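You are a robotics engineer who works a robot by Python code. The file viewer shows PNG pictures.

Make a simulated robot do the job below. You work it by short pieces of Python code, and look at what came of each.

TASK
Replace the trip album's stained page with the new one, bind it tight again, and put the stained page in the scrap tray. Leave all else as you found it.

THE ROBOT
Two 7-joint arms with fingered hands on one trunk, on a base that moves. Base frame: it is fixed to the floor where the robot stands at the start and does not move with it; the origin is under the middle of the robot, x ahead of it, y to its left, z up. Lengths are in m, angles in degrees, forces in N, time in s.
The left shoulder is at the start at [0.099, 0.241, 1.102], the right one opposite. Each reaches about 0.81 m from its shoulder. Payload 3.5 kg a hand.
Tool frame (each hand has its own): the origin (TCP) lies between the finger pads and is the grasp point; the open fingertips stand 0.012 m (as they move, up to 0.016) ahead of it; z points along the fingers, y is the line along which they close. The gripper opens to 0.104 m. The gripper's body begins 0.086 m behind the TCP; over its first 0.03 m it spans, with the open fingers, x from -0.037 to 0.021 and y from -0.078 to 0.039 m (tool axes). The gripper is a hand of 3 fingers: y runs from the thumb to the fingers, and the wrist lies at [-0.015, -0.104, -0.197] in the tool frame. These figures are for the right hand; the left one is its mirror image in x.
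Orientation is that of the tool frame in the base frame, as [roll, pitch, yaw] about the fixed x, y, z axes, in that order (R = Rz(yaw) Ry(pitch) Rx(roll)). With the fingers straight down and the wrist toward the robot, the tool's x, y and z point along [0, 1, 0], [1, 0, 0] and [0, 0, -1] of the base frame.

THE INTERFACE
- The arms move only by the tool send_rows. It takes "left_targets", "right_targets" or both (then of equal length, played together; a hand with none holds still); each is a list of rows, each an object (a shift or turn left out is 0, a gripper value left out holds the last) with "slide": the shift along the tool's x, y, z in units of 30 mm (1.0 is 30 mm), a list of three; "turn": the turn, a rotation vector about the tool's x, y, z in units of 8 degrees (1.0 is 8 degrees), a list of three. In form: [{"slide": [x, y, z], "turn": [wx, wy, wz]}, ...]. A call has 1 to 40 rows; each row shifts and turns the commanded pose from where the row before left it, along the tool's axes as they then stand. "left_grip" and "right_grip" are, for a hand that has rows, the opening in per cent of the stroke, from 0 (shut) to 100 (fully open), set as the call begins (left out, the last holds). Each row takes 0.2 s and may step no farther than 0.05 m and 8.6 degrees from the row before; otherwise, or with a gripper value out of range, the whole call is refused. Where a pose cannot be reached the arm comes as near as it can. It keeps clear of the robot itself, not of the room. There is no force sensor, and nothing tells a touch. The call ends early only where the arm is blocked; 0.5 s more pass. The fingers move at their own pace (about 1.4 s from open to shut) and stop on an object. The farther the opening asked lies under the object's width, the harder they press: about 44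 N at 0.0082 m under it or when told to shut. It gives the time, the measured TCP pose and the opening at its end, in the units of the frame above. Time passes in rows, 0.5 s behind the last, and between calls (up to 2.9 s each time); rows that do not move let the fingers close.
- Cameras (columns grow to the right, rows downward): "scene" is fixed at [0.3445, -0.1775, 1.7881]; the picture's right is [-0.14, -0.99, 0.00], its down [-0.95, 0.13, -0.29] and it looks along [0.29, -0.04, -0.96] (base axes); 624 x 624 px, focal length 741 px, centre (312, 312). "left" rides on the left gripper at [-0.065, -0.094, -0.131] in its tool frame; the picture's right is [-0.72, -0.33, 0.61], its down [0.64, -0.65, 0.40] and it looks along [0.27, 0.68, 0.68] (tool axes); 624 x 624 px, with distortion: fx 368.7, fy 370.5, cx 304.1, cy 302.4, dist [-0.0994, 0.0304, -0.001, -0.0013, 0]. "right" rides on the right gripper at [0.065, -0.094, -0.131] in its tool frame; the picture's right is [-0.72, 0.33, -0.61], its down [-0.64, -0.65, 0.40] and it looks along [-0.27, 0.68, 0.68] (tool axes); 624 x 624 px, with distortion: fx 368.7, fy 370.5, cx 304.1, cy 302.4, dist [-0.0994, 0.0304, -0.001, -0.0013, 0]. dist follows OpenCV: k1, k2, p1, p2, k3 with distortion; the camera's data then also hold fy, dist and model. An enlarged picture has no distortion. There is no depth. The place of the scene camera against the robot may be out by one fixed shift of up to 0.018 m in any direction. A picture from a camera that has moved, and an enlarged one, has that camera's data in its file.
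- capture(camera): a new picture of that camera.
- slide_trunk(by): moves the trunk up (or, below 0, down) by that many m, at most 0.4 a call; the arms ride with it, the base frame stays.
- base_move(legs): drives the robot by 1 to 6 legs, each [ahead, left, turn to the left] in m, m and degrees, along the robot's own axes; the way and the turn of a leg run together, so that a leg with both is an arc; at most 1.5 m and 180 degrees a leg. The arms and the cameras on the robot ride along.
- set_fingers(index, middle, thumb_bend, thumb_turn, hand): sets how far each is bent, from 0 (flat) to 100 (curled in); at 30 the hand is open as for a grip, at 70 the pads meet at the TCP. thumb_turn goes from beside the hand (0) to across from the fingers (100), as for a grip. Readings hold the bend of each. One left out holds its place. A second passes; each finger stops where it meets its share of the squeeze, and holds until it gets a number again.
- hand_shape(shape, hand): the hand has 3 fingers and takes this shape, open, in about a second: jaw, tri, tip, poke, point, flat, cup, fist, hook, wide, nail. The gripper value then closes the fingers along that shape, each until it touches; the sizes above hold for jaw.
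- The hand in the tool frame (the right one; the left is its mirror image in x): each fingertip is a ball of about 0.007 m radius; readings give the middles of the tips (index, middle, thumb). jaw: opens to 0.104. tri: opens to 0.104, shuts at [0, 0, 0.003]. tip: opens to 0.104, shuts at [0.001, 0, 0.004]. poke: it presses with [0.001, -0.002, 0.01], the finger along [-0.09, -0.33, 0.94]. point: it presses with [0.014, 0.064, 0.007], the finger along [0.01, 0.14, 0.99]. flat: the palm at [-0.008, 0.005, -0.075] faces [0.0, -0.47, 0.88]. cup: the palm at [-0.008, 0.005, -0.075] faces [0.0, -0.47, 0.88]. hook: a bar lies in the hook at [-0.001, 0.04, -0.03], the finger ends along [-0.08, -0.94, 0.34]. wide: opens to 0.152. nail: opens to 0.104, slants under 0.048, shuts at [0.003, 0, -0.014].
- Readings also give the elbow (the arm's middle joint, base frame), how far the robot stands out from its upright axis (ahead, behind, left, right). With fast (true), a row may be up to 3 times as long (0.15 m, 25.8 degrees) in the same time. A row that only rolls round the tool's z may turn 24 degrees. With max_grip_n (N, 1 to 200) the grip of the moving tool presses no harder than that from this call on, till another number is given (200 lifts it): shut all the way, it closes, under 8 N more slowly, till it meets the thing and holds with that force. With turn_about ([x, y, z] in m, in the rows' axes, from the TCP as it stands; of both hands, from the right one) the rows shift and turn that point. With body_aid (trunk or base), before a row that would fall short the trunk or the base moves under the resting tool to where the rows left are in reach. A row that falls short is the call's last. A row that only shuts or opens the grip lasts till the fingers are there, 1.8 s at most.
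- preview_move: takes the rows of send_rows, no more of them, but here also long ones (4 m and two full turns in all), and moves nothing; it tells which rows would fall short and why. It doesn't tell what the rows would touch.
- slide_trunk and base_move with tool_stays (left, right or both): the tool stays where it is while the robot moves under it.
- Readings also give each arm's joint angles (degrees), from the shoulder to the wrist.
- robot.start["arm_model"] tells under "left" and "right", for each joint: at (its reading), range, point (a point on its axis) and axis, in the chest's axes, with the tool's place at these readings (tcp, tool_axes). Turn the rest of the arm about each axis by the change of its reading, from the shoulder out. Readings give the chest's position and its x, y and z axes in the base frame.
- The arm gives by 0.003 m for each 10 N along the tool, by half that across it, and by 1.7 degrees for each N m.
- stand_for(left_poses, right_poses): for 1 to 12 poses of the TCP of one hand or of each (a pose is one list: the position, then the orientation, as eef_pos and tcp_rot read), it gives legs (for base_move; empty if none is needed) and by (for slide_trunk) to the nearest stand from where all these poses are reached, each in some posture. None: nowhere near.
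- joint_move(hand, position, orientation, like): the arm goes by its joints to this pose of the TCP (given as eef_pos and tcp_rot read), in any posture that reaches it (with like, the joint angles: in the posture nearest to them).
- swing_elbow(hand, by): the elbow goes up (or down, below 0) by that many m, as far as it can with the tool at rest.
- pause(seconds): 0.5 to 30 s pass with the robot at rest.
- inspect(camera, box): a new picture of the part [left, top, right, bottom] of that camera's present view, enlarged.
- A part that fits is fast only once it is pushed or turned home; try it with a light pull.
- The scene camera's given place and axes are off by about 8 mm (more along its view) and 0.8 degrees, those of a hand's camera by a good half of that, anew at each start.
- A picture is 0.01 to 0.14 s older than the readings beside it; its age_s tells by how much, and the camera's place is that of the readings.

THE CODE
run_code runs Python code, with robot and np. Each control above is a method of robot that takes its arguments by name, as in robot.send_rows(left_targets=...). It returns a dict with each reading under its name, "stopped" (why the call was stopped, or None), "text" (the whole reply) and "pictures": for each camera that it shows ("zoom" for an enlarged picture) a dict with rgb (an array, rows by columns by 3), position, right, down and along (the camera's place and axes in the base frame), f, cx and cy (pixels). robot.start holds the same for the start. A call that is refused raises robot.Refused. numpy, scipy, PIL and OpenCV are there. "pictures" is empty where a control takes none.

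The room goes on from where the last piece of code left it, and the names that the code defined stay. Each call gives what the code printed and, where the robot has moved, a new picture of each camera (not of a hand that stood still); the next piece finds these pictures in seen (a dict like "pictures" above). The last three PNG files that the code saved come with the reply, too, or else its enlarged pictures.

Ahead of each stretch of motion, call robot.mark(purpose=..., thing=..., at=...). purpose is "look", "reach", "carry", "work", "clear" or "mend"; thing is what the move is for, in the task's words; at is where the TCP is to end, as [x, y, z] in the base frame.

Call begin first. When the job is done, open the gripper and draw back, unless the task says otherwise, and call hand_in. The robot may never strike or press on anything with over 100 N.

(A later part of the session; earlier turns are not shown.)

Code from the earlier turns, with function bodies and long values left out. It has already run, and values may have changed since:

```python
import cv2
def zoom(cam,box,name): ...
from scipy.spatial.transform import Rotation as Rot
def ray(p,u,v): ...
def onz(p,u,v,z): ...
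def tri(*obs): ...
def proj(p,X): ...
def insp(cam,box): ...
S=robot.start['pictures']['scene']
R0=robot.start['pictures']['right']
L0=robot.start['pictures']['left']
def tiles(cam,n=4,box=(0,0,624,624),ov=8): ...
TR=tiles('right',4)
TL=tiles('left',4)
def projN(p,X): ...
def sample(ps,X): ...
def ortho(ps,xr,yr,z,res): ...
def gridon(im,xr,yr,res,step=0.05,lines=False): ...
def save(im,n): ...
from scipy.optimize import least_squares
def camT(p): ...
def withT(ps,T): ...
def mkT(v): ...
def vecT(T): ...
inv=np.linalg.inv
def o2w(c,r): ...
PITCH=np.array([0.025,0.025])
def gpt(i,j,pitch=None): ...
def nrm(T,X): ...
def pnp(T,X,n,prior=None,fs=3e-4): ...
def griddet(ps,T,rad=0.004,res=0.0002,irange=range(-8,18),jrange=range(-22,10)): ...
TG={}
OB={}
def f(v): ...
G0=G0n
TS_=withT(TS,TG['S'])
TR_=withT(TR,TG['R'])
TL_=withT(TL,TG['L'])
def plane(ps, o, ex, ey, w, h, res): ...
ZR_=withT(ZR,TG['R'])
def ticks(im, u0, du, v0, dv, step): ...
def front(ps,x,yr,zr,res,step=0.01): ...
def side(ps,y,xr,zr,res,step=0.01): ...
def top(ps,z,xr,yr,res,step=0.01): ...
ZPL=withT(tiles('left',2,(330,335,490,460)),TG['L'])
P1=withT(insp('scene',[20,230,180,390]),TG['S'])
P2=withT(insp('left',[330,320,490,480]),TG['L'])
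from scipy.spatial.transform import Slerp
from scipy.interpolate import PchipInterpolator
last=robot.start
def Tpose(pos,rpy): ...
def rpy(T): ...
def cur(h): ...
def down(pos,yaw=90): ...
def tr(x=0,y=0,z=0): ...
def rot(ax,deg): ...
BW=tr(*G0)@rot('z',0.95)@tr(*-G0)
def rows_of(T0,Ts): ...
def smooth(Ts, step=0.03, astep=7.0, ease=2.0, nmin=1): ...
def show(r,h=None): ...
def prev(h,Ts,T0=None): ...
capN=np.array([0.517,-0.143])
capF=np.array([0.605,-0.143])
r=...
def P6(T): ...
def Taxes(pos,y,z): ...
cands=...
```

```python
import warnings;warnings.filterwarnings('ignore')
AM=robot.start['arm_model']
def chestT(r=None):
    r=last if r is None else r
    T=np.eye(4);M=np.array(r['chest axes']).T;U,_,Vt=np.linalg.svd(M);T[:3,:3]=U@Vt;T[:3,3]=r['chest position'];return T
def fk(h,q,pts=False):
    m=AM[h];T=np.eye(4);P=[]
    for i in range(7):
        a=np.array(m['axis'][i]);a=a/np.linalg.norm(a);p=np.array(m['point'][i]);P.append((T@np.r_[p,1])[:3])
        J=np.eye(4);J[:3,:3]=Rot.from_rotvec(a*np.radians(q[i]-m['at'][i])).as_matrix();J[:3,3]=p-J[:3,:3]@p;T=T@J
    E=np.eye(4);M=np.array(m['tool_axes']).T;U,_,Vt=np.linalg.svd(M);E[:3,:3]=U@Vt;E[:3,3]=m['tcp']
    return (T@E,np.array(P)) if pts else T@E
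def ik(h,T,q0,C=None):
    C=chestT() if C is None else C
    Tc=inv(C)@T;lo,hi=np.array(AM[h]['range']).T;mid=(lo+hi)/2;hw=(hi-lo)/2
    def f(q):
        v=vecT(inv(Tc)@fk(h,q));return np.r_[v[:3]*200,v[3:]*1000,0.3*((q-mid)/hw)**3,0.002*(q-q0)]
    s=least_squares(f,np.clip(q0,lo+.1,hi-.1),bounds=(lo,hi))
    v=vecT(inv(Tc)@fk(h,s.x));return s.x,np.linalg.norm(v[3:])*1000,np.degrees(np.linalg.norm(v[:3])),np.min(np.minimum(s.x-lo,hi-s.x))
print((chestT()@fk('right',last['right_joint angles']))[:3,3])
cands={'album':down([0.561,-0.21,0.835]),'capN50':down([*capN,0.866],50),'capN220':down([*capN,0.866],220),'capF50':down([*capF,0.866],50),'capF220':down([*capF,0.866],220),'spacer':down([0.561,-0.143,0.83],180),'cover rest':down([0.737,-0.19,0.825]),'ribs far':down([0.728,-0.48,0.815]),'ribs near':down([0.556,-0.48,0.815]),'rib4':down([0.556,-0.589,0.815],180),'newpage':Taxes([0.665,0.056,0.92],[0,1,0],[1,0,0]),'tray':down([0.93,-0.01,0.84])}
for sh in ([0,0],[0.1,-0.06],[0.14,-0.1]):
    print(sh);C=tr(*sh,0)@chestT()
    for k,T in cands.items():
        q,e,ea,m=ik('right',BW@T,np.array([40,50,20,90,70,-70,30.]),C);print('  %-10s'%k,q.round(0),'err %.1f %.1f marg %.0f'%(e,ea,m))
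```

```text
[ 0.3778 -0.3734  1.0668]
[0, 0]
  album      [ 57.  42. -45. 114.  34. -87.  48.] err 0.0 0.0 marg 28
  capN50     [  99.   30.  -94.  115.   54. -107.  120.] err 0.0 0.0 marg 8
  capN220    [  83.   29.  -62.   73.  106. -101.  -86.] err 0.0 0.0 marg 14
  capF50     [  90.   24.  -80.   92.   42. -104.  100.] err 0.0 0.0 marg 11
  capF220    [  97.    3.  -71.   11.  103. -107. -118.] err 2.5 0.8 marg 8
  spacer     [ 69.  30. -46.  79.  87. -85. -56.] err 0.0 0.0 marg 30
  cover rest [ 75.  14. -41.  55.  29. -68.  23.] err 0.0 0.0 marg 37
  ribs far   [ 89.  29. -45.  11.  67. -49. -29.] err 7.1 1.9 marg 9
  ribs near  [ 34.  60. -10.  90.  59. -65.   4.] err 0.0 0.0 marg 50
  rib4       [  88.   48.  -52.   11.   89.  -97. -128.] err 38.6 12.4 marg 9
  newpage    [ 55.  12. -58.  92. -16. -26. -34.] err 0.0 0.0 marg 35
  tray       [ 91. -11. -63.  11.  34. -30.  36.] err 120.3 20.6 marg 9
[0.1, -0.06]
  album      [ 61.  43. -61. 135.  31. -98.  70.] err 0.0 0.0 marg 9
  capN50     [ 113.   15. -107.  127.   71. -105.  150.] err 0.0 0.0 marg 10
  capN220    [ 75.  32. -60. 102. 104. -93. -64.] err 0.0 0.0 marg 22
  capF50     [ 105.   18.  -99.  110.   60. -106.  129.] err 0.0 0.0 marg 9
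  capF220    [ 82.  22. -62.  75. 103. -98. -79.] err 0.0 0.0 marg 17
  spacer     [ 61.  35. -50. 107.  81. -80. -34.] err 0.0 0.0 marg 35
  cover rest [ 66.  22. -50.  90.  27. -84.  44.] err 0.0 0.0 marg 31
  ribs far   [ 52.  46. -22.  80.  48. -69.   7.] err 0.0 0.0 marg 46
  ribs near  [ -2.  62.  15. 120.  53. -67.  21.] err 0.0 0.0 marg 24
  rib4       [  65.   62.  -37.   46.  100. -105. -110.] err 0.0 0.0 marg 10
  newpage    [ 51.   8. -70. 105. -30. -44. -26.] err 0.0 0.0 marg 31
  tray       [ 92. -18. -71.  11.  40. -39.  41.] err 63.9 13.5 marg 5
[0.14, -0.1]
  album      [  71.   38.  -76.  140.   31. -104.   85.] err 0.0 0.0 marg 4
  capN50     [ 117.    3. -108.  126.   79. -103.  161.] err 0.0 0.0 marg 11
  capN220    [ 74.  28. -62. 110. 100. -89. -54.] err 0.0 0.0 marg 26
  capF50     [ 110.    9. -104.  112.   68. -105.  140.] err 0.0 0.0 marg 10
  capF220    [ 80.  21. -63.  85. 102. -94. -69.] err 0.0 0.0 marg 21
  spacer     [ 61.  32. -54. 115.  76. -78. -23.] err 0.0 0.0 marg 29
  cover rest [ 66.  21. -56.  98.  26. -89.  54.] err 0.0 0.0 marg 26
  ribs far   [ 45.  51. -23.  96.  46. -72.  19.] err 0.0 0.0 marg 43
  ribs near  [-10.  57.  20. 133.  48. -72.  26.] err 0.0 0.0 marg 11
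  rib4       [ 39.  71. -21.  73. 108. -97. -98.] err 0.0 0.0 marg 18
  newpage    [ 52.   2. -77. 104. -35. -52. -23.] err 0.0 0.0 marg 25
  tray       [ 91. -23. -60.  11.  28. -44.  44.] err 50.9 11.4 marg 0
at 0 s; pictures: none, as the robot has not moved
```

```python
cands={'album':down([0.561,-0.21,0.835]),'album up':down([0.561,-0.21,0.92]),'capN50':down([*capN,0.866],50),'capN220':down([*capN,0.866],220),'capF50':down([*capF,0.866],50),'capF220':down([*capF,0.866],220),'spacer':down([0.561,-0.143,0.83],180),'cover rest':down([0.737,-0.19,0.825]),'ribs far':down([0.728,-0.49,0.815]),'ribs near':down([0.556,-0.49,0.815]),'sp near':down([0.556,-0.42,0.815],180),'newpage':Taxes([0.665,0.056,0.92],[0,1,0],[1,0,0]),'newpage up':Taxes([0.64,0.03,0.98],[0,1,0],[1,0,0])}
for sh in ([0.05,-0.05],[0.07,-0.04],[0.07,0.0]):
    print(sh);C=tr(*sh,0)@chestT()
    for k,T in cands.items():
        q,e,ea,m=ik('right',BW@T,np.array([40,50,20,90,70,-70,30.]),C);print('  %-10s'%k,q.round(0),'err %.1f %.1f marg %.0f'%(e,ea,m))
```

```text
[0.05, -0.05]
  album      [ 60.  41. -55. 124.  32. -94.  61.] err 0.0 0.0 marg 20
  album up   [ 84.  45. -65. 126.  50. -96.  69.] err 0.0 0.0 marg 18
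  capN50     [ 108.   20. -103.  119.   64. -106.  137.] err 0.0 0.0 marg 9
  capN220    [ 79.  29. -61.  88. 104. -96. -73.] err 0.0 0.0 marg 19
  capF50     [  99.   19.  -92.  100.   53. -105.  116.] err 0.0 0.0 marg 10
  capF220    [  87.   15.  -62.   54.  101. -102.  -91.] err 0.0 0.0 marg 13
  spacer     [ 65.  31. -49.  94.  83. -82. -42.] err 0.0 0.0 marg 33
  cover rest [ 70.  17. -46.  74.  27. -77.  36.] err 0.0 0.0 marg 38
  ribs far   [ 64.  38. -22.  58.  45. -66.  -5.] err 0.0 0.0 marg 49
  ribs near  [ 17.  66.  -2. 108.  57. -63.  18.] err 0.0 0.0 marg 36
  sp near    [ 58.  55. -35.  74.  99. -94. -82.] err 0.0 0.0 marg 21
  newpage    [ 54.   8. -66.  96. -26. -36. -26.] err 0.0 0.0 marg 31
  newpage up [ 58.  13. -64. 111. -15. -47. -33.] err 0.0 0.0 marg 33
[0.07, -0.04]
  album      [ 58.  44. -54. 129.  32. -94.  63.] err 0.0 0.0 marg 15
  album up   [ 83.  48. -64. 131.  51. -96.  71.] err 0.0 0.0 marg 13
  capN50     [ 109.   21. -104.  125.   66. -106.  141.] err 0.0 0.0 marg 9
  capN220    [ 77.  32. -61.  95. 105. -95. -70.] err 0.0 0.0 marg 20
  capF50     [ 101.   22.  -95.  106.   55. -105.  120.] err 0.0 0.0 marg 10
  capF220    [  85.   20.  -63.   64.  103. -101.  -86.] err 0.0 0.0 marg 14
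  spacer     [ 63.  34. -48. 100.  84. -81. -40.] err 0.0 0.0 marg 34
  cover rest [ 67.  20. -46.  81.  27. -80.  38.] err 0.0 0.0 marg 35
  ribs far   [ 60.  42. -21.  64.  48. -67.  -4.] err 0.0 0.0 marg 48
  ribs near  [  7.  66.   8. 110.  58. -63.  16.] err 0.0 0.0 marg 34
  sp near    [ 54.  58. -32.  78. 101. -93. -82.] err 0.0 0.0 marg 22
  newpage    [ 52.  10. -65. 102. -26. -38. -28.] err 0.0 0.0 marg 33
  newpage up [ 56.  15. -64. 116. -15. -49. -35.] err 0.0 0.0 marg 28
[0.07, 0.0]
  album      [ 52.  50. -46. 130.  34. -90.  57.] err 0.0 0.0 marg 14
  album up   [ 76.  54. -55. 132.  52. -94.  64.] err 0.0 0.0 marg 12
  capN50     [ 106.   30. -102.  130.   61. -108.  137.] err 0.0 0.0 marg 7
  capN220    [ 76.  38. -59.  96. 107. -97. -74.] err 0.0 0.0 marg 18
  capF50     [  98.   29.  -91.  110.   52. -106.  116.] err 0.0 0.0 marg 9
  capF220    [  85.   26.  -63.   66.  105. -102.  -89.] err 0.0 0.0 marg 13
  spacer     [ 61.  39. -45. 100.  87. -83. -45.] err 0.0 0.0 marg 32
  cover rest [ 65.  25. -43.  83.  29. -79.  34.] err 0.0 0.0 marg 36
  ribs far   [ 63.  42. -19.  56.  50. -66. -13.] err 0.0 0.0 marg 49
  ribs near  [  5.  64.  13. 103.  62. -63.   6.] err 0.0 0.0 marg 41
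  sp near    [ 56.  60. -33.  70. 102. -96. -89.] err 0.0 0.0 marg 19
  newpage    [ 47.  16. -60. 108. -21. -35. -34.] err 0.0 0.0 marg 36
  newpage up [ 52.  21. -59. 121. -11. -46. -39.] err 0.0 0.0 marg 23
at 0 s; pictures: none, as the robot has not moved
```

```python
VIEWS=[]
def addview(h,ps,Tw,n,e):
    VIEWS.append(dict(h=h,rep=camT(ps[0]),tool=cur(h),Tw=Tw,n=n,e=e,base=list(last['robot x, y, heading']),t=last['clock'],obs=None))
addview('right',TR,TG['R'],81,3e-4);addview('left',TL,TG['L'],71,3e-4)
VIEWS[0]['obs']=(np.array([gpt(*a) for a,b in OB['R']]),np.array([b for a,b in OB['R']]))
VIEWS[1]['obs']=(np.array([gpt(*a) for a,b in OB['L']]),np.array([b for a,b in OB['L']]))
DC={v['h']:inv(v['rep'])@BW@v['Tw'] for v in VIEWS}   # true camera = reported @ DC
XN={v['h']:inv(v['tool'])@v['rep'] for v in VIEWS}
def guess(h,p): return inv(BW)@camT(p)@DC[h]
def view(h,n=3,add=True):
    ps=tiles(h,n);T=guess(h,ps[0]);T0=T.copy()
    for it in range(2):
        ob=griddet(ps,T,rad=0.005 if it==0 else 0.002)
        if len(ob)<6: print('few grid points',len(ob));return withT(ps,T)
        X=np.array([gpt(*a) for a,b in ob]);nn=np.array([b for a,b in ob]);T,e=pnp(T,X,nn,prior=np.r_[[0.01]*3,[0.03]*3])
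    d=vecT(inv(T0)@T)
    print(h,'grid pts',len(ob),'med %.2f max %.2f mrad'%(np.median(e)*1e3,e.max()*1e3),'vs guess: deg',np.degrees(d[:3]).round(2),'mm',((T[:3,3]-T0[:3,3])*1e3).round(1))
    if add:
        addview(h,ps,T,len(ob),np.median(e));ok=e<max(1.5e-3,3*np.median(e));VIEWS[-1]['obs']=(X[ok],nn[ok])
    return withT(ps,T)
robot.mark(purpose='reach',thing="the album's near cap",at=[0.518,-0.145,0.866])
last=robot.base_move(legs=[[0.06,-0.04,0]]);show(last)
last=robot.hand_shape(shape='tri',hand='right');show(last,'right')
VR=view('right');VL=view('left')
```

```text
left W [ 0.6247 -0.0218  1.1979] [180.    -0.1   89.15] w 0.1038 jaw [30.0, 30.0, 30.0, 97.0] q [119.9, 1.2, -51.2, 69.2, 54.6, -115.2, 52.8] 
   tips [[-0.0053, 0.0579, 0.0033], [0.0106, 0.0584, 0.0033], [0.0006, -0.058, 0.002]]
right W [ 0.4329 -0.4099  1.0675] [180.     0.    89.25] w 0.1031 jaw [30.0, 30.0, 30.0, 97.0] q [21.7, 82.0, 37.9, 134.0, 91.5, -101.7, 39.7] 
   tips [[0.0063, 0.0582, 0.0027], [-0.0106, 0.0594, 0.0033], [-0.0001, -0.059, 0.0022]]
t 1.3 stopped None chest [0.1405, -0.0408, 1.1051] base [0.0644, -0.0399, 0.1]
right W [ 0.4328 -0.4099  1.0679] [180.     0.    89.25] w 0.1019 tri [31.0, 30.0, 30.0, 97.0] q [21.7, 82.0, 37.9, 133.9, 91.5, -101.7, 39.7] 
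   tips [[0.009, 0.0583, 0.0029], [-0.0091, 0.0589, 0.0032], [-0.0001, -0.059, 0.0022]]
t 2.2 stopped None chest [0.1404, -0.0407, 1.1051] base [0.0647, -0.0401, 0.1]
right grid pts 76 med 0.43 max 1.01 mrad vs guess: deg [ 0.01 -0.03  0.05] mm [-0.   0.5  0.8]
left grid pts 61 med 0.22 max 1.37 mrad vs guess: deg [-0.05 -0.07 -0.11] mm [-0.9 -0.3 -1. ]
at 2 s; pictures: scene, right, left, 132_zoom.png, 133_zoom.png, 134_zoom.png
```

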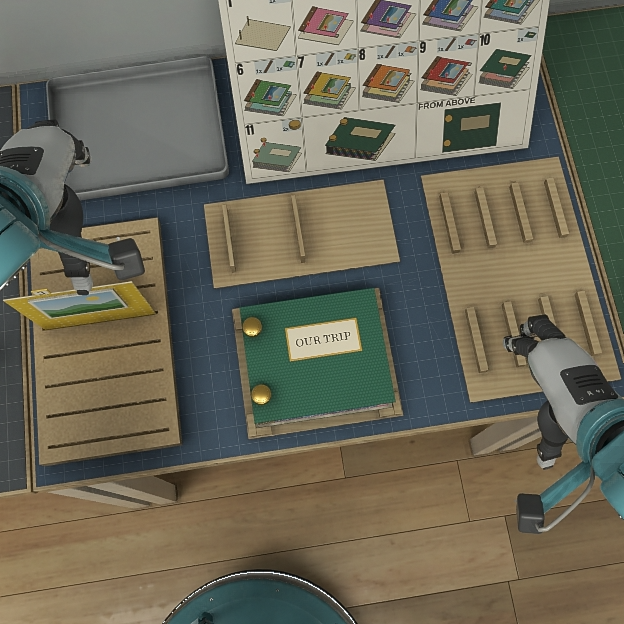

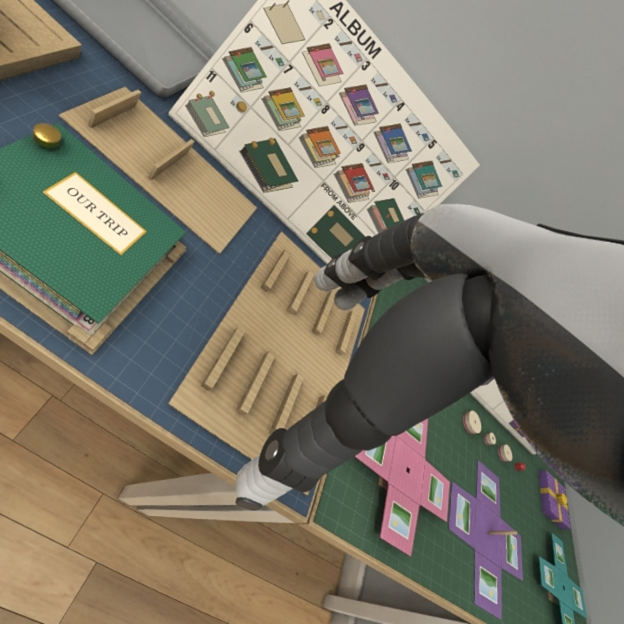

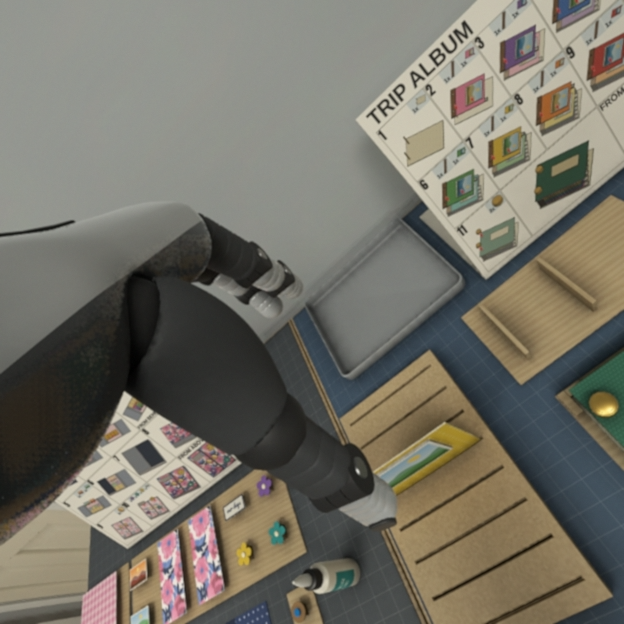

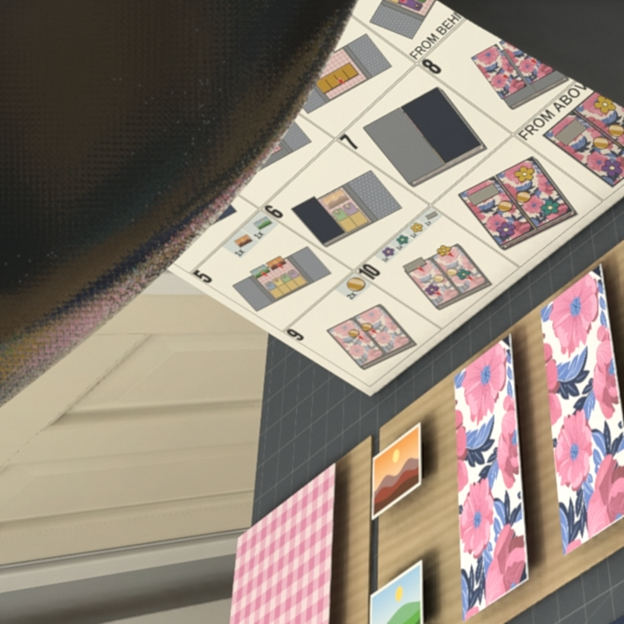

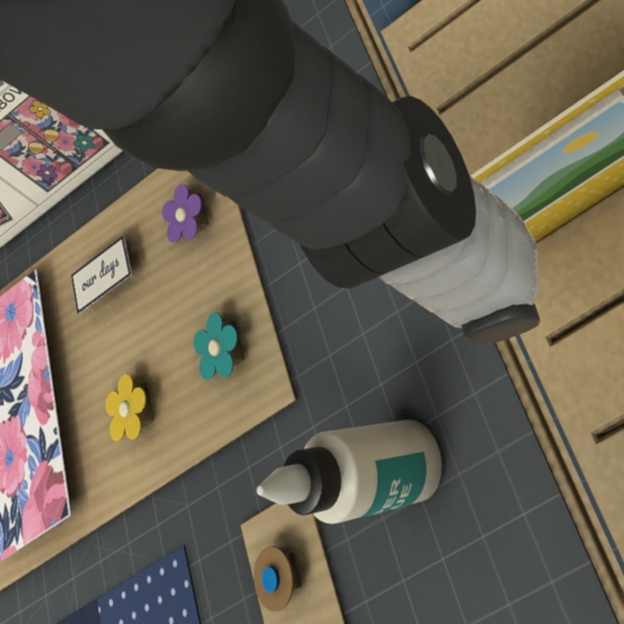

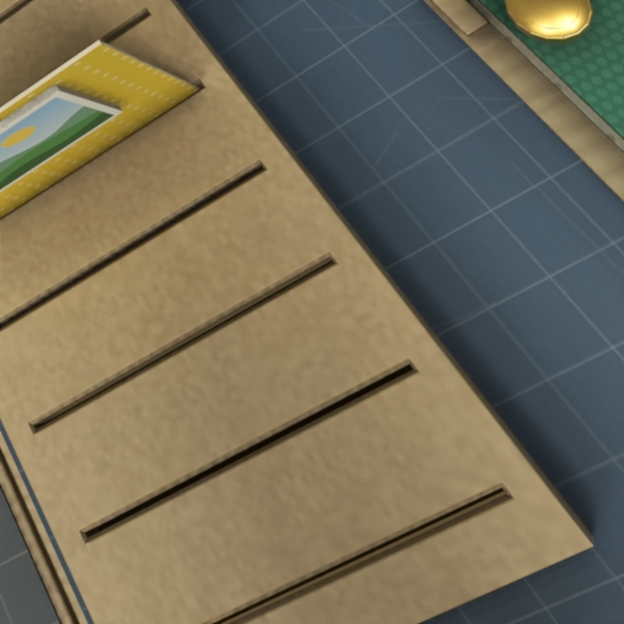

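```python
def curW(h): return inv(BW)@cur(h)
def send(h,Ts,grip=None,T0=None,pad=0,**kw):
    # Ts: poses in the table frame
    global last
    T0=curW(h) if T0 is None else T0
    rows=rows_of(T0,Ts)+[{'slide':[0,0,0],'turn':[0,0,0]}]*pad
    a={h+'_targets':rows}
    if grip is not None: a[h+'_grip']=float(grip)
    last=robot.send_rows(**a,**kw);show(last,h);return last
def go(h,way,grip=None,step=0.035,astep=7.5,ease=1.5,nmin=1,pad=0,**kw):
    T0=curW(h);Ts=smooth([T0]+list(way),step,astep,ease,nmin);print(len(Ts),'rows')
    return send(h,Ts,grip,T0,pad,**kw)
def mark(purpose,thing,p):
    p=p[:3,3] if np.ndim(p)==2 else np.array(p)
    robot.mark(purpose=purpose,thing=thing,at=[float(v) for v in (BW@np.r_[p,1])[:3]])
def around(cam,X,half,ps=None,Tw=None):
    # enlarged picture about the table-frame point X; the camera's pose is put in the table frame
    if cam=='scene':
        Tw=TG['S'];full=withT(S,Tw)
    else:
        Tw=camT(ps[0]) if Tw is None else Tw;full=withT(R0 if cam=='right' else L0,Tw)
    u,v=proj(full,X);u=np.clip(u,half,624-half);v=np.clip(v,half,624-half)
    return withT(insp(cam,[int(u-half),int(v-half),int(u-half)+2*half,int(v-half)+2*half]),Tw)
go('right',[down([0.505,-0.18,0.96],58),down([*capN,0.90],50)],grip=48)
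VR=view('right')
p=around('right',[*capN,0.88],100,VR);save(p['rgb'],'z1')
```

```text
12 rows
right W [ 0.5163 -0.1435  0.8991] [-179.9     0.1    49.95] w 0.0481 tri [51.0, 51.0, 51.0, 100.0] q [115.8, 21.5, -103.1, 123.1, 71.6, -104.7, 138.7] 
   tips [[0.0082, 0.0326, 0.0042], [-0.0091, 0.0321, 0.0036], [-0.0002, -0.0332, 0.0032]]
t 6.0 stopped None chest [0.1398, -0.0399, 1.1044] base [0.0647, -0.0401, 0.1]
right grid pts 57 med 0.50 max 1.89 mrad vs guess: deg [ 0.07 -0.   -0.09] mm [-3.8 -3.7  3.2]
at 6 s; pictures: scene, right, z1.png
```

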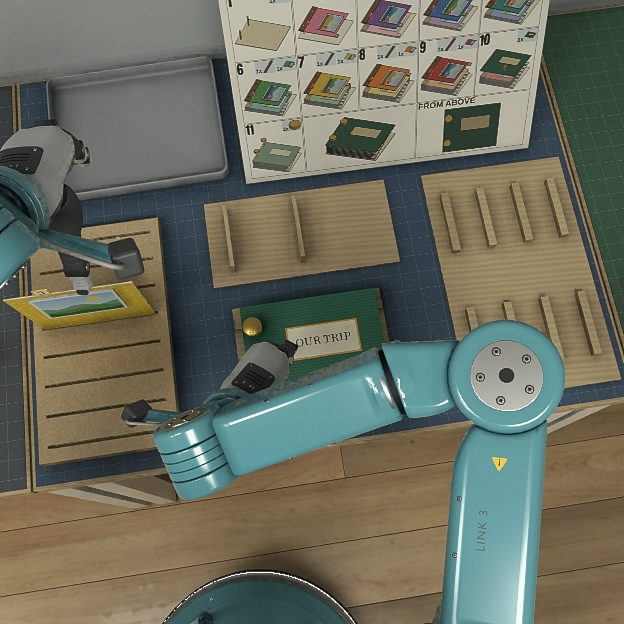

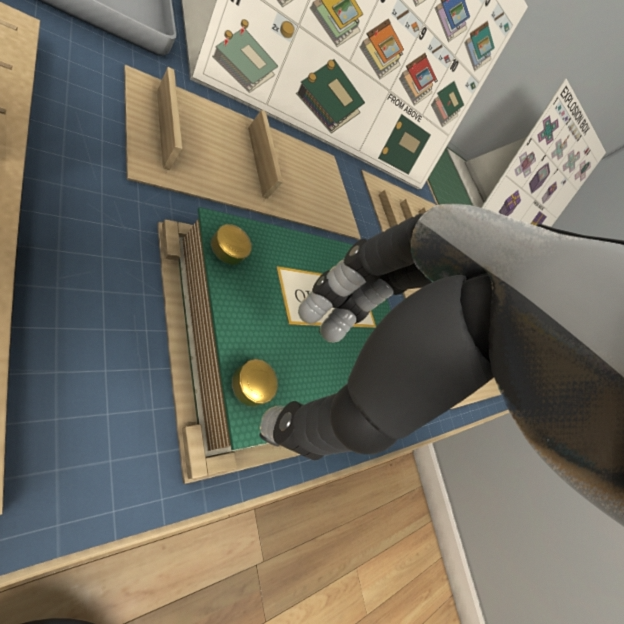

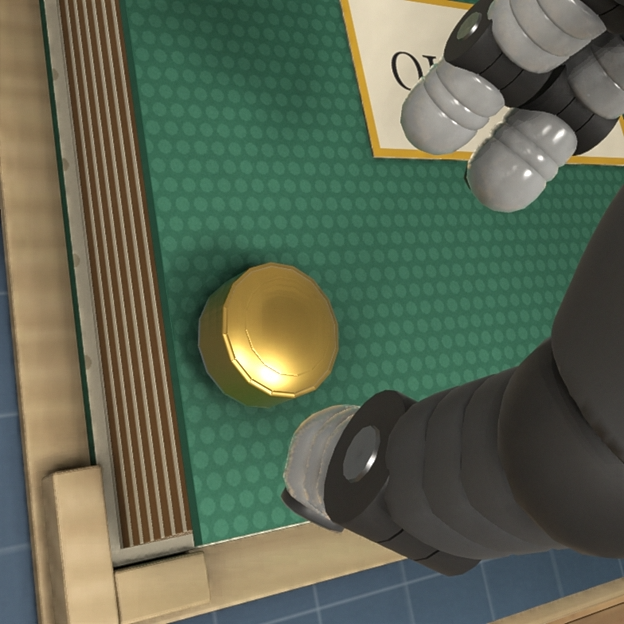

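```python
TIPOBS=[]
SC=1.0
def calib(free_scale=True,verbose=True,tilt=0.05):
    global BW,DC,CAL
    # base = BWm @ (G0 + s*(W-G0))
    def unpack(v):
        B=tr(*G0)@mkT(np.r_[v[13],v[14],v[0],v[1:4]])@tr(*-G0)
        return B,{'right':mkT(v[4:10]),'left':mkT(v[15:21])},1+v[10]
    def f(v):
        B,D,s=unpack(v);r=[]
        for w in VIEWS:
            T=w['Tw'].copy();T[:3,3]=G0+s*(T[:3,3]-G0)
            e=vecT(inv(w['rep']@D[w['h']])@B@T);r+=list(e[:3]/np.radians(0.08))+list(e[3:]/0.0005)
        for h,Xc,n in TIPOBS:
            r+=list((nrm(D[h],Xc)[0]-n)*np.linalg.norm(Xc)/0.0005)
        for k in (4,15): r+=list(v[k:k+3]/np.radians(0.4))+list(v[k+3:k+6]/0.003)
        r+=[v[10]/(0.05 if free_scale else 1e-6),v[11],v[12],v[13]/np.radians(tilt),v[14]/np.radians(tilt)]
        return np.array(r)
    s=least_squares(f,np.zeros(21),x_scale=1e-3);v=s.x;sd=np.sqrt(np.diag(inv(s.jac.T@s.jac)))
    B,D,sc=unpack(v);CAL=(B,D,sc)
    if verbose:
        print('yaw %.2f'%np.degrees(v[0]),'tilt',np.degrees(v[13:15]).round(2),'t',(v[1:4]*1e3).round(1),'+-',(sd[1:4]*1e3).round(1),'scale %.4f +- %.4f'%(sc,sd[10]))
        for h,k in (('right',4),('left',15)): print(h,np.degrees(v[k:k+3]).round(2),(v[k+3:k+6]*1e3).round(1),'+-',(sd[k+3:k+6]*1e3).round(1))
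        n=len(VIEWS)*6;res=s.fun[:n].reshape(-1,6)*np.r_[[0.08]*3,[0.5]*3];print(res.round(2)[-12:]);print('tips',(s.fun[n:n+2*len(TIPOBS)]*0.5).round(1))
    return CAL
calib()
print(p['f'],p['cx'],p['cy'])
tips=np.array(last['right_fingertips'])
for k,(u,v) in enumerate([(436,120),(504,177)]):
    Xc=(inv(XN['right'])@np.r_[tips[k],1])[:3]
    print(p['cx']+p['f']*Xc[0]/Xc[2],p['cy']+p['f']*Xc[1]/Xc[2],'r px',p['f']*0.007/Xc[2],Xc)
q=around('right',(curW('right')@np.r_[0,0.032,0,1])[:3],40,VR);save(cv2.resize(q['rgb'],None,fx=1.5,fy=1.5),'z1')
```

```text
yaw 1.11 tilt [-0.02  0.01] t [ 5.2 -0.1 -5.7] +- [1.3 1.3 2.4] scale 1.0119 +- 0.0028
right [-0.19  0.27 -0.26] [-1.6  2.  -5.5] +- [1.9 1.7 1.7]
left [ 0.25 -0.46 -0.43] [ 0.6 -1.1  2.9] +- [1.8 1.5 1.9]
[[-0.03  0.01  0.01 -0.42  0.67  0.15]
 [ 0.03  0.02  0.05 -0.55 -0.04 -0.19]
 [-0.02 -0.02  0.06  0.17 -0.33  0.06]
 [-0.02 -0.04 -0.06  0.57  0.01  0.27]
 [ 0.05  0.02 -0.08  0.2  -0.28 -0.37]]
tips []
1116.1 418.9 90.9
408.1495176460419 145.90575214179134 r px 40.446425764716636 [-0.0019  0.0095  0.1932]
480.0785219540617 207.97429677117924 r px 39.6458921876985 [0.0108 0.0207 0.1971]
at 6 s; pictures: z1.png
```

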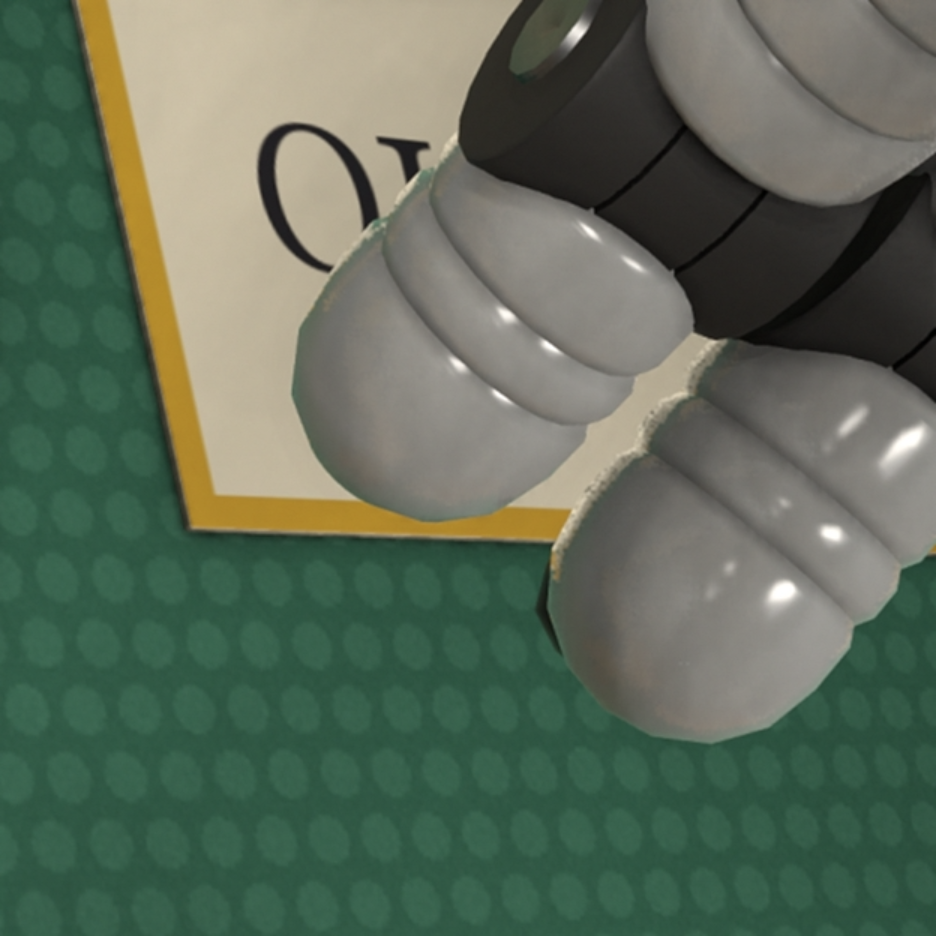

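```python
def toolview(h,p,D=None):
    # the picture p with its camera expressed in the tool frame
    T=XN[h]@(np.eye(4) if D is None else D);return withT(p,T)
def drawtips(h,p,Ds,r=0.007):
    im=p['rgb'].copy()
    for D,col in zip(Ds,[(255,0,0),(0,255,255),(255,255,0)]):
        q=toolview(h,p,D)
        for t in last[h+'_fingertips']:
            u,v=proj(q,t);d=(np.array(t)-q['position'])@q['along']
            cv2.circle(im,(int(u*16),int(v*16)),int(16*q['f']*r/d),col,1,cv2.LINE_AA,4)
    return im
pr=insp('right',[230,270,410,450]);pl=insp('left',[200,230,320,350]);pl2=insp('left',[310,440,430,560])
save(drawtips('right',pr,[None,CAL[1]['right']]),'z1');save(np.hstack([drawtips('left',pl,[None,CAL[1]['left']]),drawtips('left',pl2,[None,CAL[1]['left']])]),'z2')
print(XN['right'],XN['left'])
```

```text
[[-0.7201 -0.6397 -0.2687  0.0649]
 [ 0.3255 -0.6534  0.6834 -0.0926]
 [-0.6128  0.4047  0.6787 -0.1319]
 [ 0.      0.      0.      1.    ]] [[-0.7211  0.6392  0.2673 -0.0644]
 [-0.327  -0.6541  0.6821 -0.094 ]
 [ 0.6108  0.4044  0.6807 -0.1329]
 [ 0.      0.      0.      1.    ]]
at 6 s; pictures: z1.png, z2.png
```

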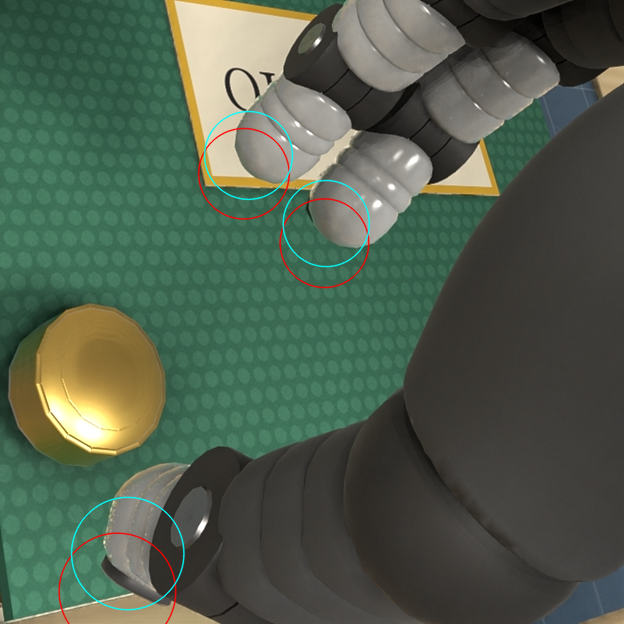

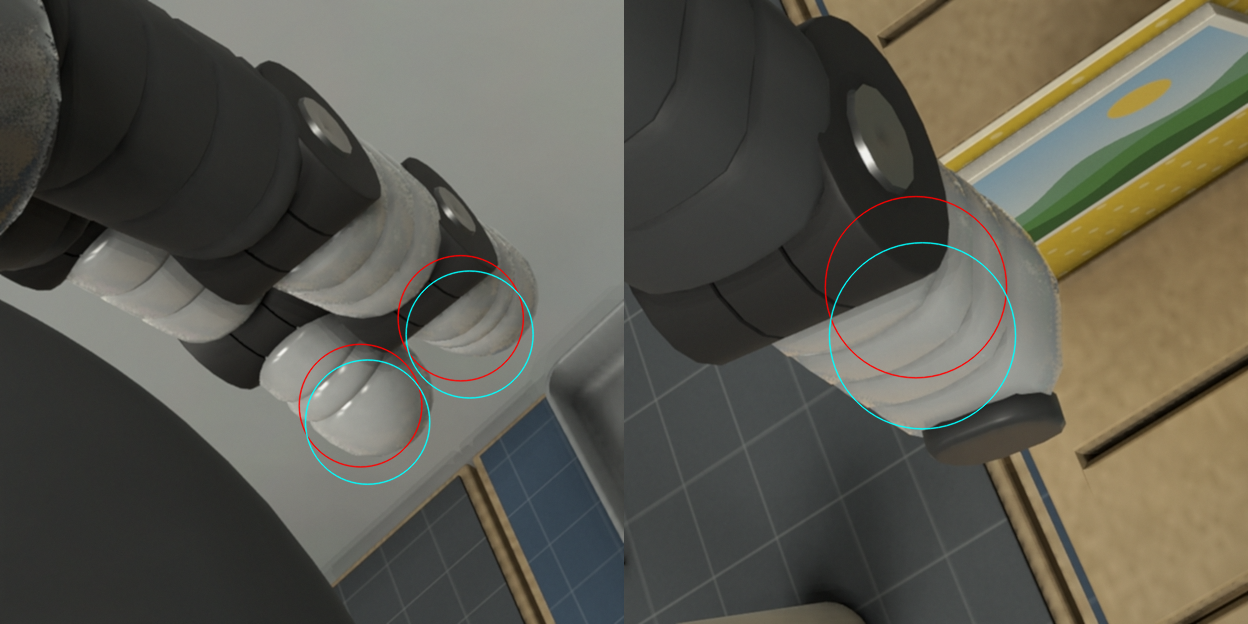

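```python
for w in VIEWS: print(w['h'],(inv(w['tool'])@w['rep'])[:3,3],np.degrees(vecT(inv(XN[w['h']])@inv(w['tool'])@w['rep'])[:3]).round(2))
XN['right'][:3,3]=[0.065,-0.094,-0.131];XN['left'][:3,3]=[-0.065,-0.094,-0.131]
def addtip(h,p,k,u,v):
    Xc=(inv(XN[h])@np.r_[last[h+'_fingertips'][k],1])[:3];TIPOBS.append((h,Xc,np.array([(u-p['cx'])/p['f'],(v-p['cy'])/p['f']])))
TIPOBS.clear()
addtip('right',pr,0,275,143);addtip('right',pr,1,349,207);addtip('left',pl,0,490,308);addtip('left',pl,1,383,403)
TIPSD=0.002
def calib(free_scale=True,verbose=True,tilt=0.05,nshow=8):
    global BW,DC,CAL
    def unpack(v):
        B=tr(*G0)@mkT(np.r_[v[13],v[14],v[0],v[1:4]])@tr(*-G0)
        return B,{'right':mkT(v[4:10]),'left':mkT(v[15:21])},1+v[10]
    def f(v):
        B,D,s=unpack(v);r=[]
        for w in VIEWS:
            T=w['Tw'].copy();T[:3,3]=G0+s*(T[:3,3]-G0)
            e=vecT(inv(w['rep']@D[w['h']])@B@T);k=w.get('wt',1);r+=list(k*e[:3]/np.radians(0.08))+list(k*e[3:]/0.0005)
        for h,Xc,n in TIPOBS:
            r+=list((nrm(D[h],Xc)[0]-n)*np.linalg.norm(Xc)/TIPSD)
        for k in (4,15): r+=list(v[k:k+3]/np.radians(0.4))+list(v[k+3:k+6]/0.003)
        r+=[v[10]/(0.05 if free_scale else 1e-6),v[11],v[12],v[13]/np.radians(tilt),v[14]/np.radians(tilt)]
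        return np.array(r)
    s=least_squares(f,np.zeros(21),x_scale=1e-3);v=s.x;sd=np.sqrt(np.diag(inv(s.jac.T@s.jac)))
    B,D,sc=unpack(v);CAL=(B,D,sc)
    if verbose:
        print('yaw %.2f'%np.degrees(v[0]),'tilt',np.degrees(v[13:15]).round(2),'t',(v[1:4]*1e3).round(1),'+-',(sd[1:4]*1e3).round(1),'pitch %.5f +- %.5f'%(sc*PITCH[0],sd[10]*0.025))
        for h,k in (('right',4),('left',15)): print(h,np.degrees(v[k:k+3]).round(2),(v[k+3:k+6]*1e3).round(1),'+-',(sd[k+3:k+6]*1e3).round(1))
        n=len(VIEWS)*6;res=s.fun[:n].reshape(-1,6)*np.r_[[0.08]*3,[0.5]*3];print(res.round(2)[-nshow:]);print('tips',(s.fun[n:n+2*len(TIPOBS)]*TIPSD*1e3).round(1))
    return CAL
def W(*p):
    # a point measured with the 25 mm pitch -> present table frame
    p=np.array(p,float);return G0[:len(p)]+(p-G0[:len(p)])*PITCH[0]/0.025
def apply():
    global BW,DC,PITCH,CAL
    B,D,s=CAL;BW=B;DC=D;PITCH=PITCH*s
    for T in list(TG.values())+[w['Tw'] for w in VIEWS]: T[:3,3]=G0+s*(T[:3,3]-G0)
    CAL=(B,D,1.0)
for w in VIEWS: w['Tw']=w['Tw'].copy()
calib();apply()
def toolW(h,w=None):
    w=[x for x in VIEWS if x['h']==h][-1] if w is None else w
    return w['Tw']@inv(XN[h]@DC[h])
print('tool by camera',toolW('right')[:3,3],rpy(toolW('right')),'by readings',curW('right')[:3,3])
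VR=withT(VR,VIEWS[-1]['Tw'])
print(W(*capN,0.8675),W(*capF,0.8543))
a=top(VR,W(0,0,0.8665)[2],(0.49,0.63),(-0.18,-0.11),0.0001);b=side(VR,W(0,-0.1325)[1],(0.47,0.65),(0.80,0.88),0.00015)
save(np.rot90(a).copy(),'z1');save(b,'z2')
```

```text
right [ 0.0649 -0.0926 -0.1319] [-0. -0.  0.]
left [-0.0644 -0.094  -0.1329] [-0.  0.  0.]
right [ 0.0645 -0.0943 -0.1295] [-0.01  0.06 -0.05]
left [-0.0627 -0.0935 -0.133 ] [ 0.1  -0.01  0.11]
right [ 0.0655 -0.0925 -0.1314] [-0.13 -0.04  0.25]
yaw 1.02 tilt [ 0.   -0.01] t [ 5.3  2.1 -7. ] +- [1.  0.9 1.4] pitch 0.02539 +- 0.00005
right [-0.23  0.29 -0.18] [-3.6  2.2 -7.2] +- [1.2 1.  1.3]
left [ 0.3  -0.45 -0.36] [-1.3  0.7  2.7] +- [1.1 0.8 1.4]
[[-0.03  0.02  0.01 -0.39  0.47  0.  ]
 [ 0.04  0.03  0.05 -0.53  0.07 -0.21]
 [-0.02 -0.01  0.06  0.42 -0.49  0.09]
 [-0.02 -0.03 -0.06  0.72 -0.13  0.3 ]
 [ 0.04  0.01 -0.08  0.    0.02 -0.29]]
tips [-1.3  0.2 -0.9  0.8 -2.   1.  -1.6  0.2]
tool by camera [ 0.5121 -0.1456  0.9065] [-179.8668   -0.0002   49.7219] by readings [ 0.5109 -0.1454  0.9061]
[ 0.5146 -0.144   0.8684] [ 0.604 -0.144  0.855]
at 6 s; pictures: z1.png, z2.png
```

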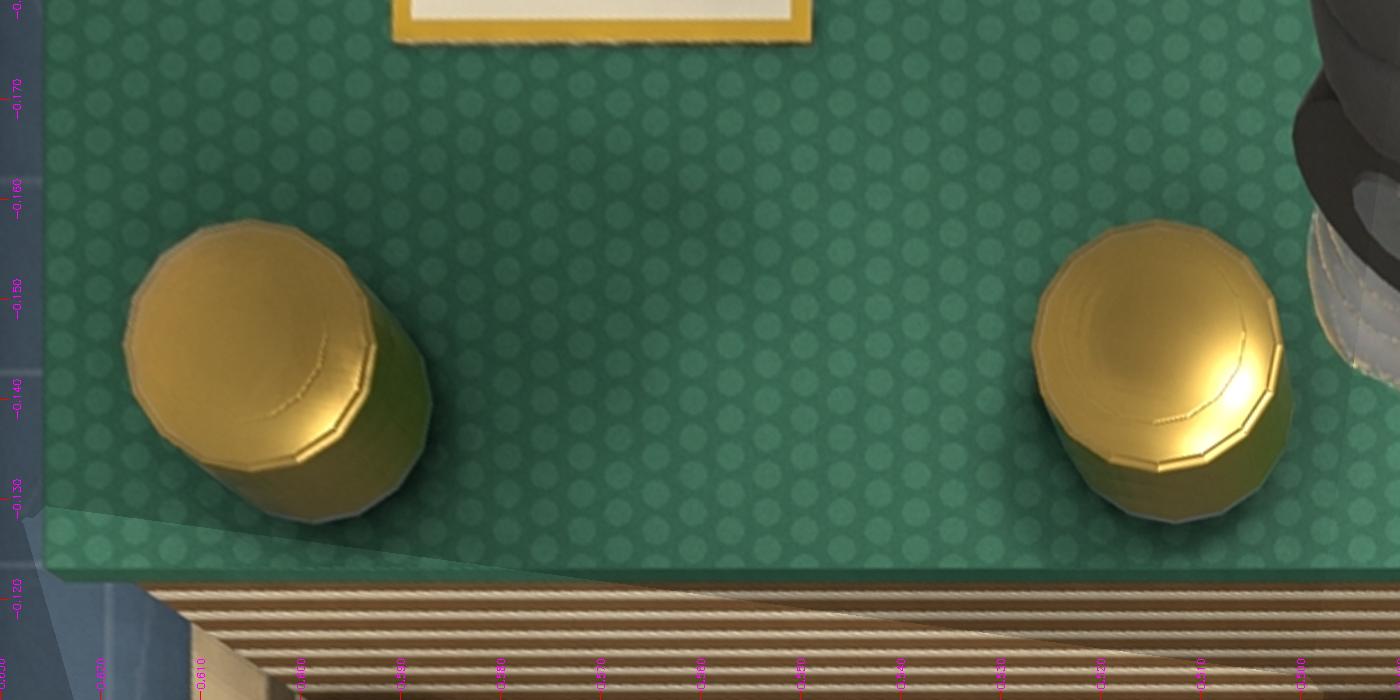

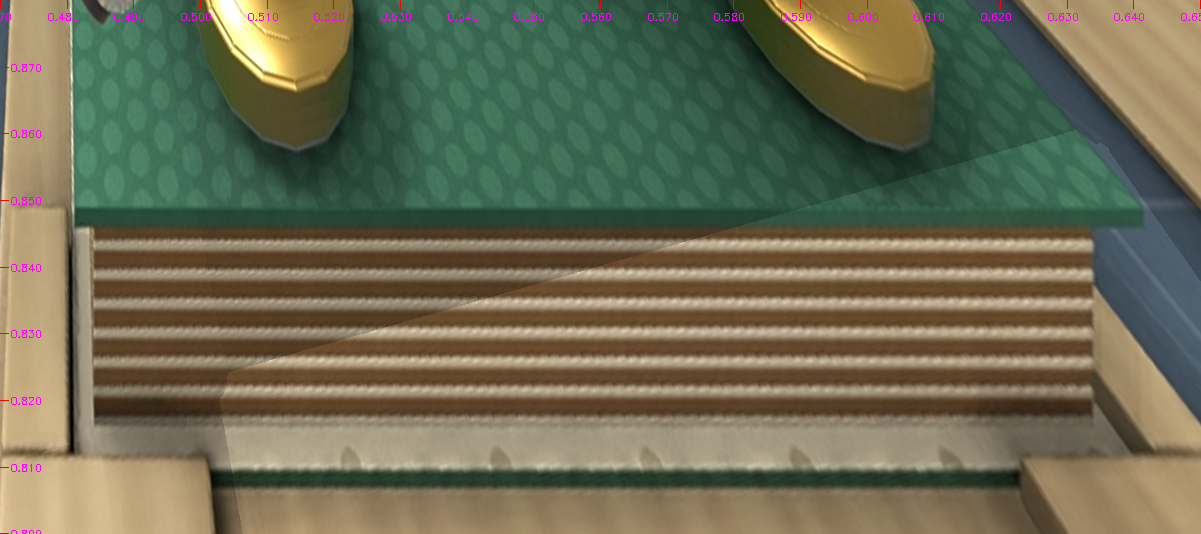

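```python
MOUNT={'right':[],'left':[]}
for w in VIEWS: MOUNT[w['h']].append(inv(w['tool'])@w['rep'])
_cache={}
def rep(h):
    key=(h,last['clock'])
    if key not in _cache:
        p=robot.capture(camera=h)['pictures'][h];_cache[key]=p
        MOUNT[h].append(inv(cur(h))@camT(p))
    return camT(_cache[key])
def updXN():
    for h in MOUNT:
        XN[h][:3,:3]=Rot.from_matrix(np.array([T[:3,:3] for T in MOUNT[h]])).mean().as_matrix()
def curW(h): return inv(BW)@rep(h)@inv(XN[h])
def show(r,h=None):
    for hh in ([h] if h else ['left','right']):
        T=curW(hh)
        print(hh,'W',T[:3,3],rpy(T).round(2),'w',r[hh+'_width'],r[hh+'_shape'],r[hh+'_bend'],'q',r[hh+'_joint angles'],'\n   tips',r[hh+'_fingertips'])
    print('t',r['clock'],'stopped',r['stopped'],'chest',r['chest position'])
    if r['stopped'] or 'short' in r['text']: print(r['text'])
def grip(h,g,n=None):
    global last
    kw={} if n is None else {'max_grip_n':n}
    last=robot.send_rows(**{h+'_targets':[{'slide':[0,0,0],'turn':[0,0,0]}],h+'_grip':float(g)},**kw);show(last,h)
updXN()
capN=np.array([0.5145,-0.144]);capF=np.array([0.6045,-0.144])
print(curW('right')[:3,3])
go('right',[down([*capN,0.8678],50)],step=0.015,ease=1)
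grip('right',0,25)
VR=view('right')
print(toolW('right')[:3,3])
p=around('right',[*capN,0.865],70,VR);save(p['rgb'],'z1')
```

```text
[ 0.5122 -0.1458  0.9063]
4 rows
right W [ 0.513  -0.1434  0.8685] [179.92   0.05  50.29] w 0.0481 tri [51.0, 51.0, 51.0, 100.0] q [113.9, 19.1, -110.1, 121.7, 67.2, -99.6, 141.7] 
   tips [[0.0082, 0.0326, 0.0042], [-0.0091, 0.0321, 0.0036], [-0.0002, -0.0332, 0.0032]]
t 7.3 stopped None chest [0.1387, -0.04, 1.1084]
right W [ 0.513  -0.1428  0.8671] [179.9    0.08  50.34] w 0.0144 tri [63.0, 65.0, 64.0, 100.0] q [113.8, 19.0, -110.1, 121.8, 67.2, -99.7, 141.8] 
   tips [[0.0097, 0.0145, 0.0039], [-0.0104, 0.0134, 0.0036], [-0.0011, -0.0147, 0.0031]]
t 9.4 stopped None chest [0.1387, -0.0399, 1.1084]
right grid pts 58 med 0.65 max 2.13 mrad vs guess: deg [-0.05 -0.1   0.1 ] mm [ 0.  -0.3  1.2]
[ 0.5129 -0.1428  0.868 ]
at 9 s; pictures: scene, right, z1.png
```

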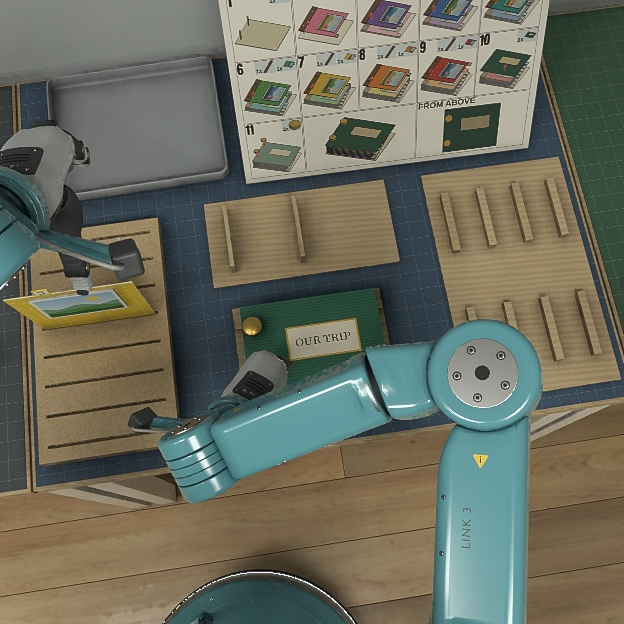

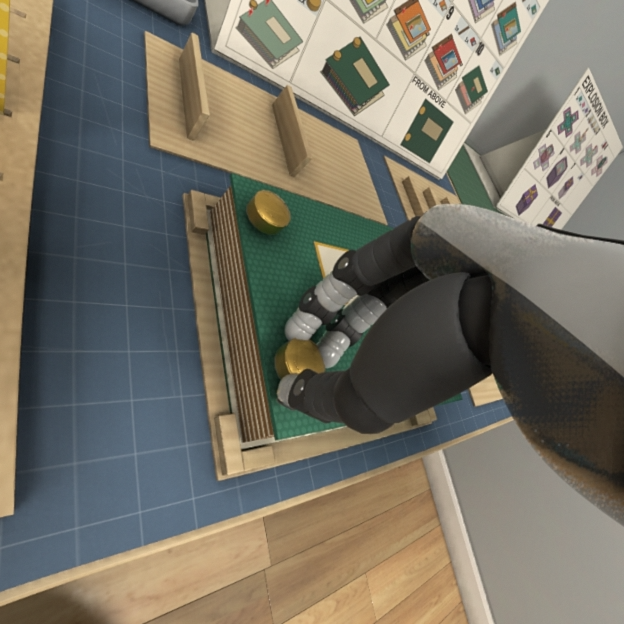

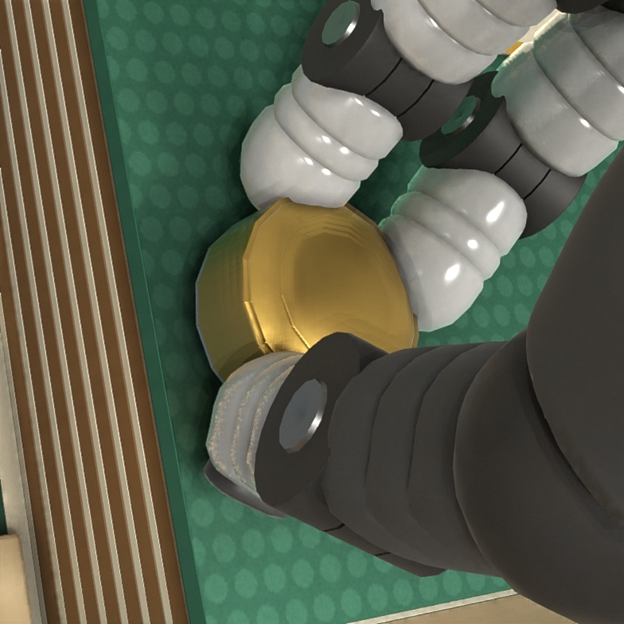

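```python
def roll(h,deg,about=(0,0,0),rise=0.0,grip=None,rate=21,**kw):
    # deg>0: anticlockwise seen from above (tool z points down)
    global last
    n=int(np.ceil(abs(deg)/rate))+1;w=np.ones(n);w[0]=w[-1]=0.5;w/=w.sum()
    rows=[{'slide':[0,0,float(-rise*k/0.03)],'turn':[0,0,float(-deg*k/8)]} for k in w]
    a={h+'_targets':rows}
    if grip is not None:a[h+'_grip']=float(grip)
    if np.any(about): a['turn_about']=[float(v) for v in about]
    last=robot.send_rows(**a,**kw);show(last,h)
mark('work','near cap: unscrew',[*capN,0.868])
roll('right',170,about=(0.0003,0.0016,0))
VR=view('right')
print(toolW('right')[:3,3])
p=around('right',[*capN,0.865],70,VR);save(p['rgb'],'z1')
```

```text
right W [ 0.516  -0.1432  0.8669] [ 179.66    0.32 -139.97] w 0.014 tri [63.0, 65.0, 65.0, 100.0] q [106.4, 34.1, -103.5, 90.5, 130.9, -71.7, -85.3] 
   tips [[0.0088, 0.0154, 0.0045], [-0.0104, 0.0155, 0.0031], [0.0006, -0.0133, 0.0024]]
t 12.2 stopped None chest [0.1394, -0.0401, 1.1059]
few grid points 5
[ 0.5129 -0.1428  0.868 ]
at 12 s; pictures: scene, right, z1.png
```

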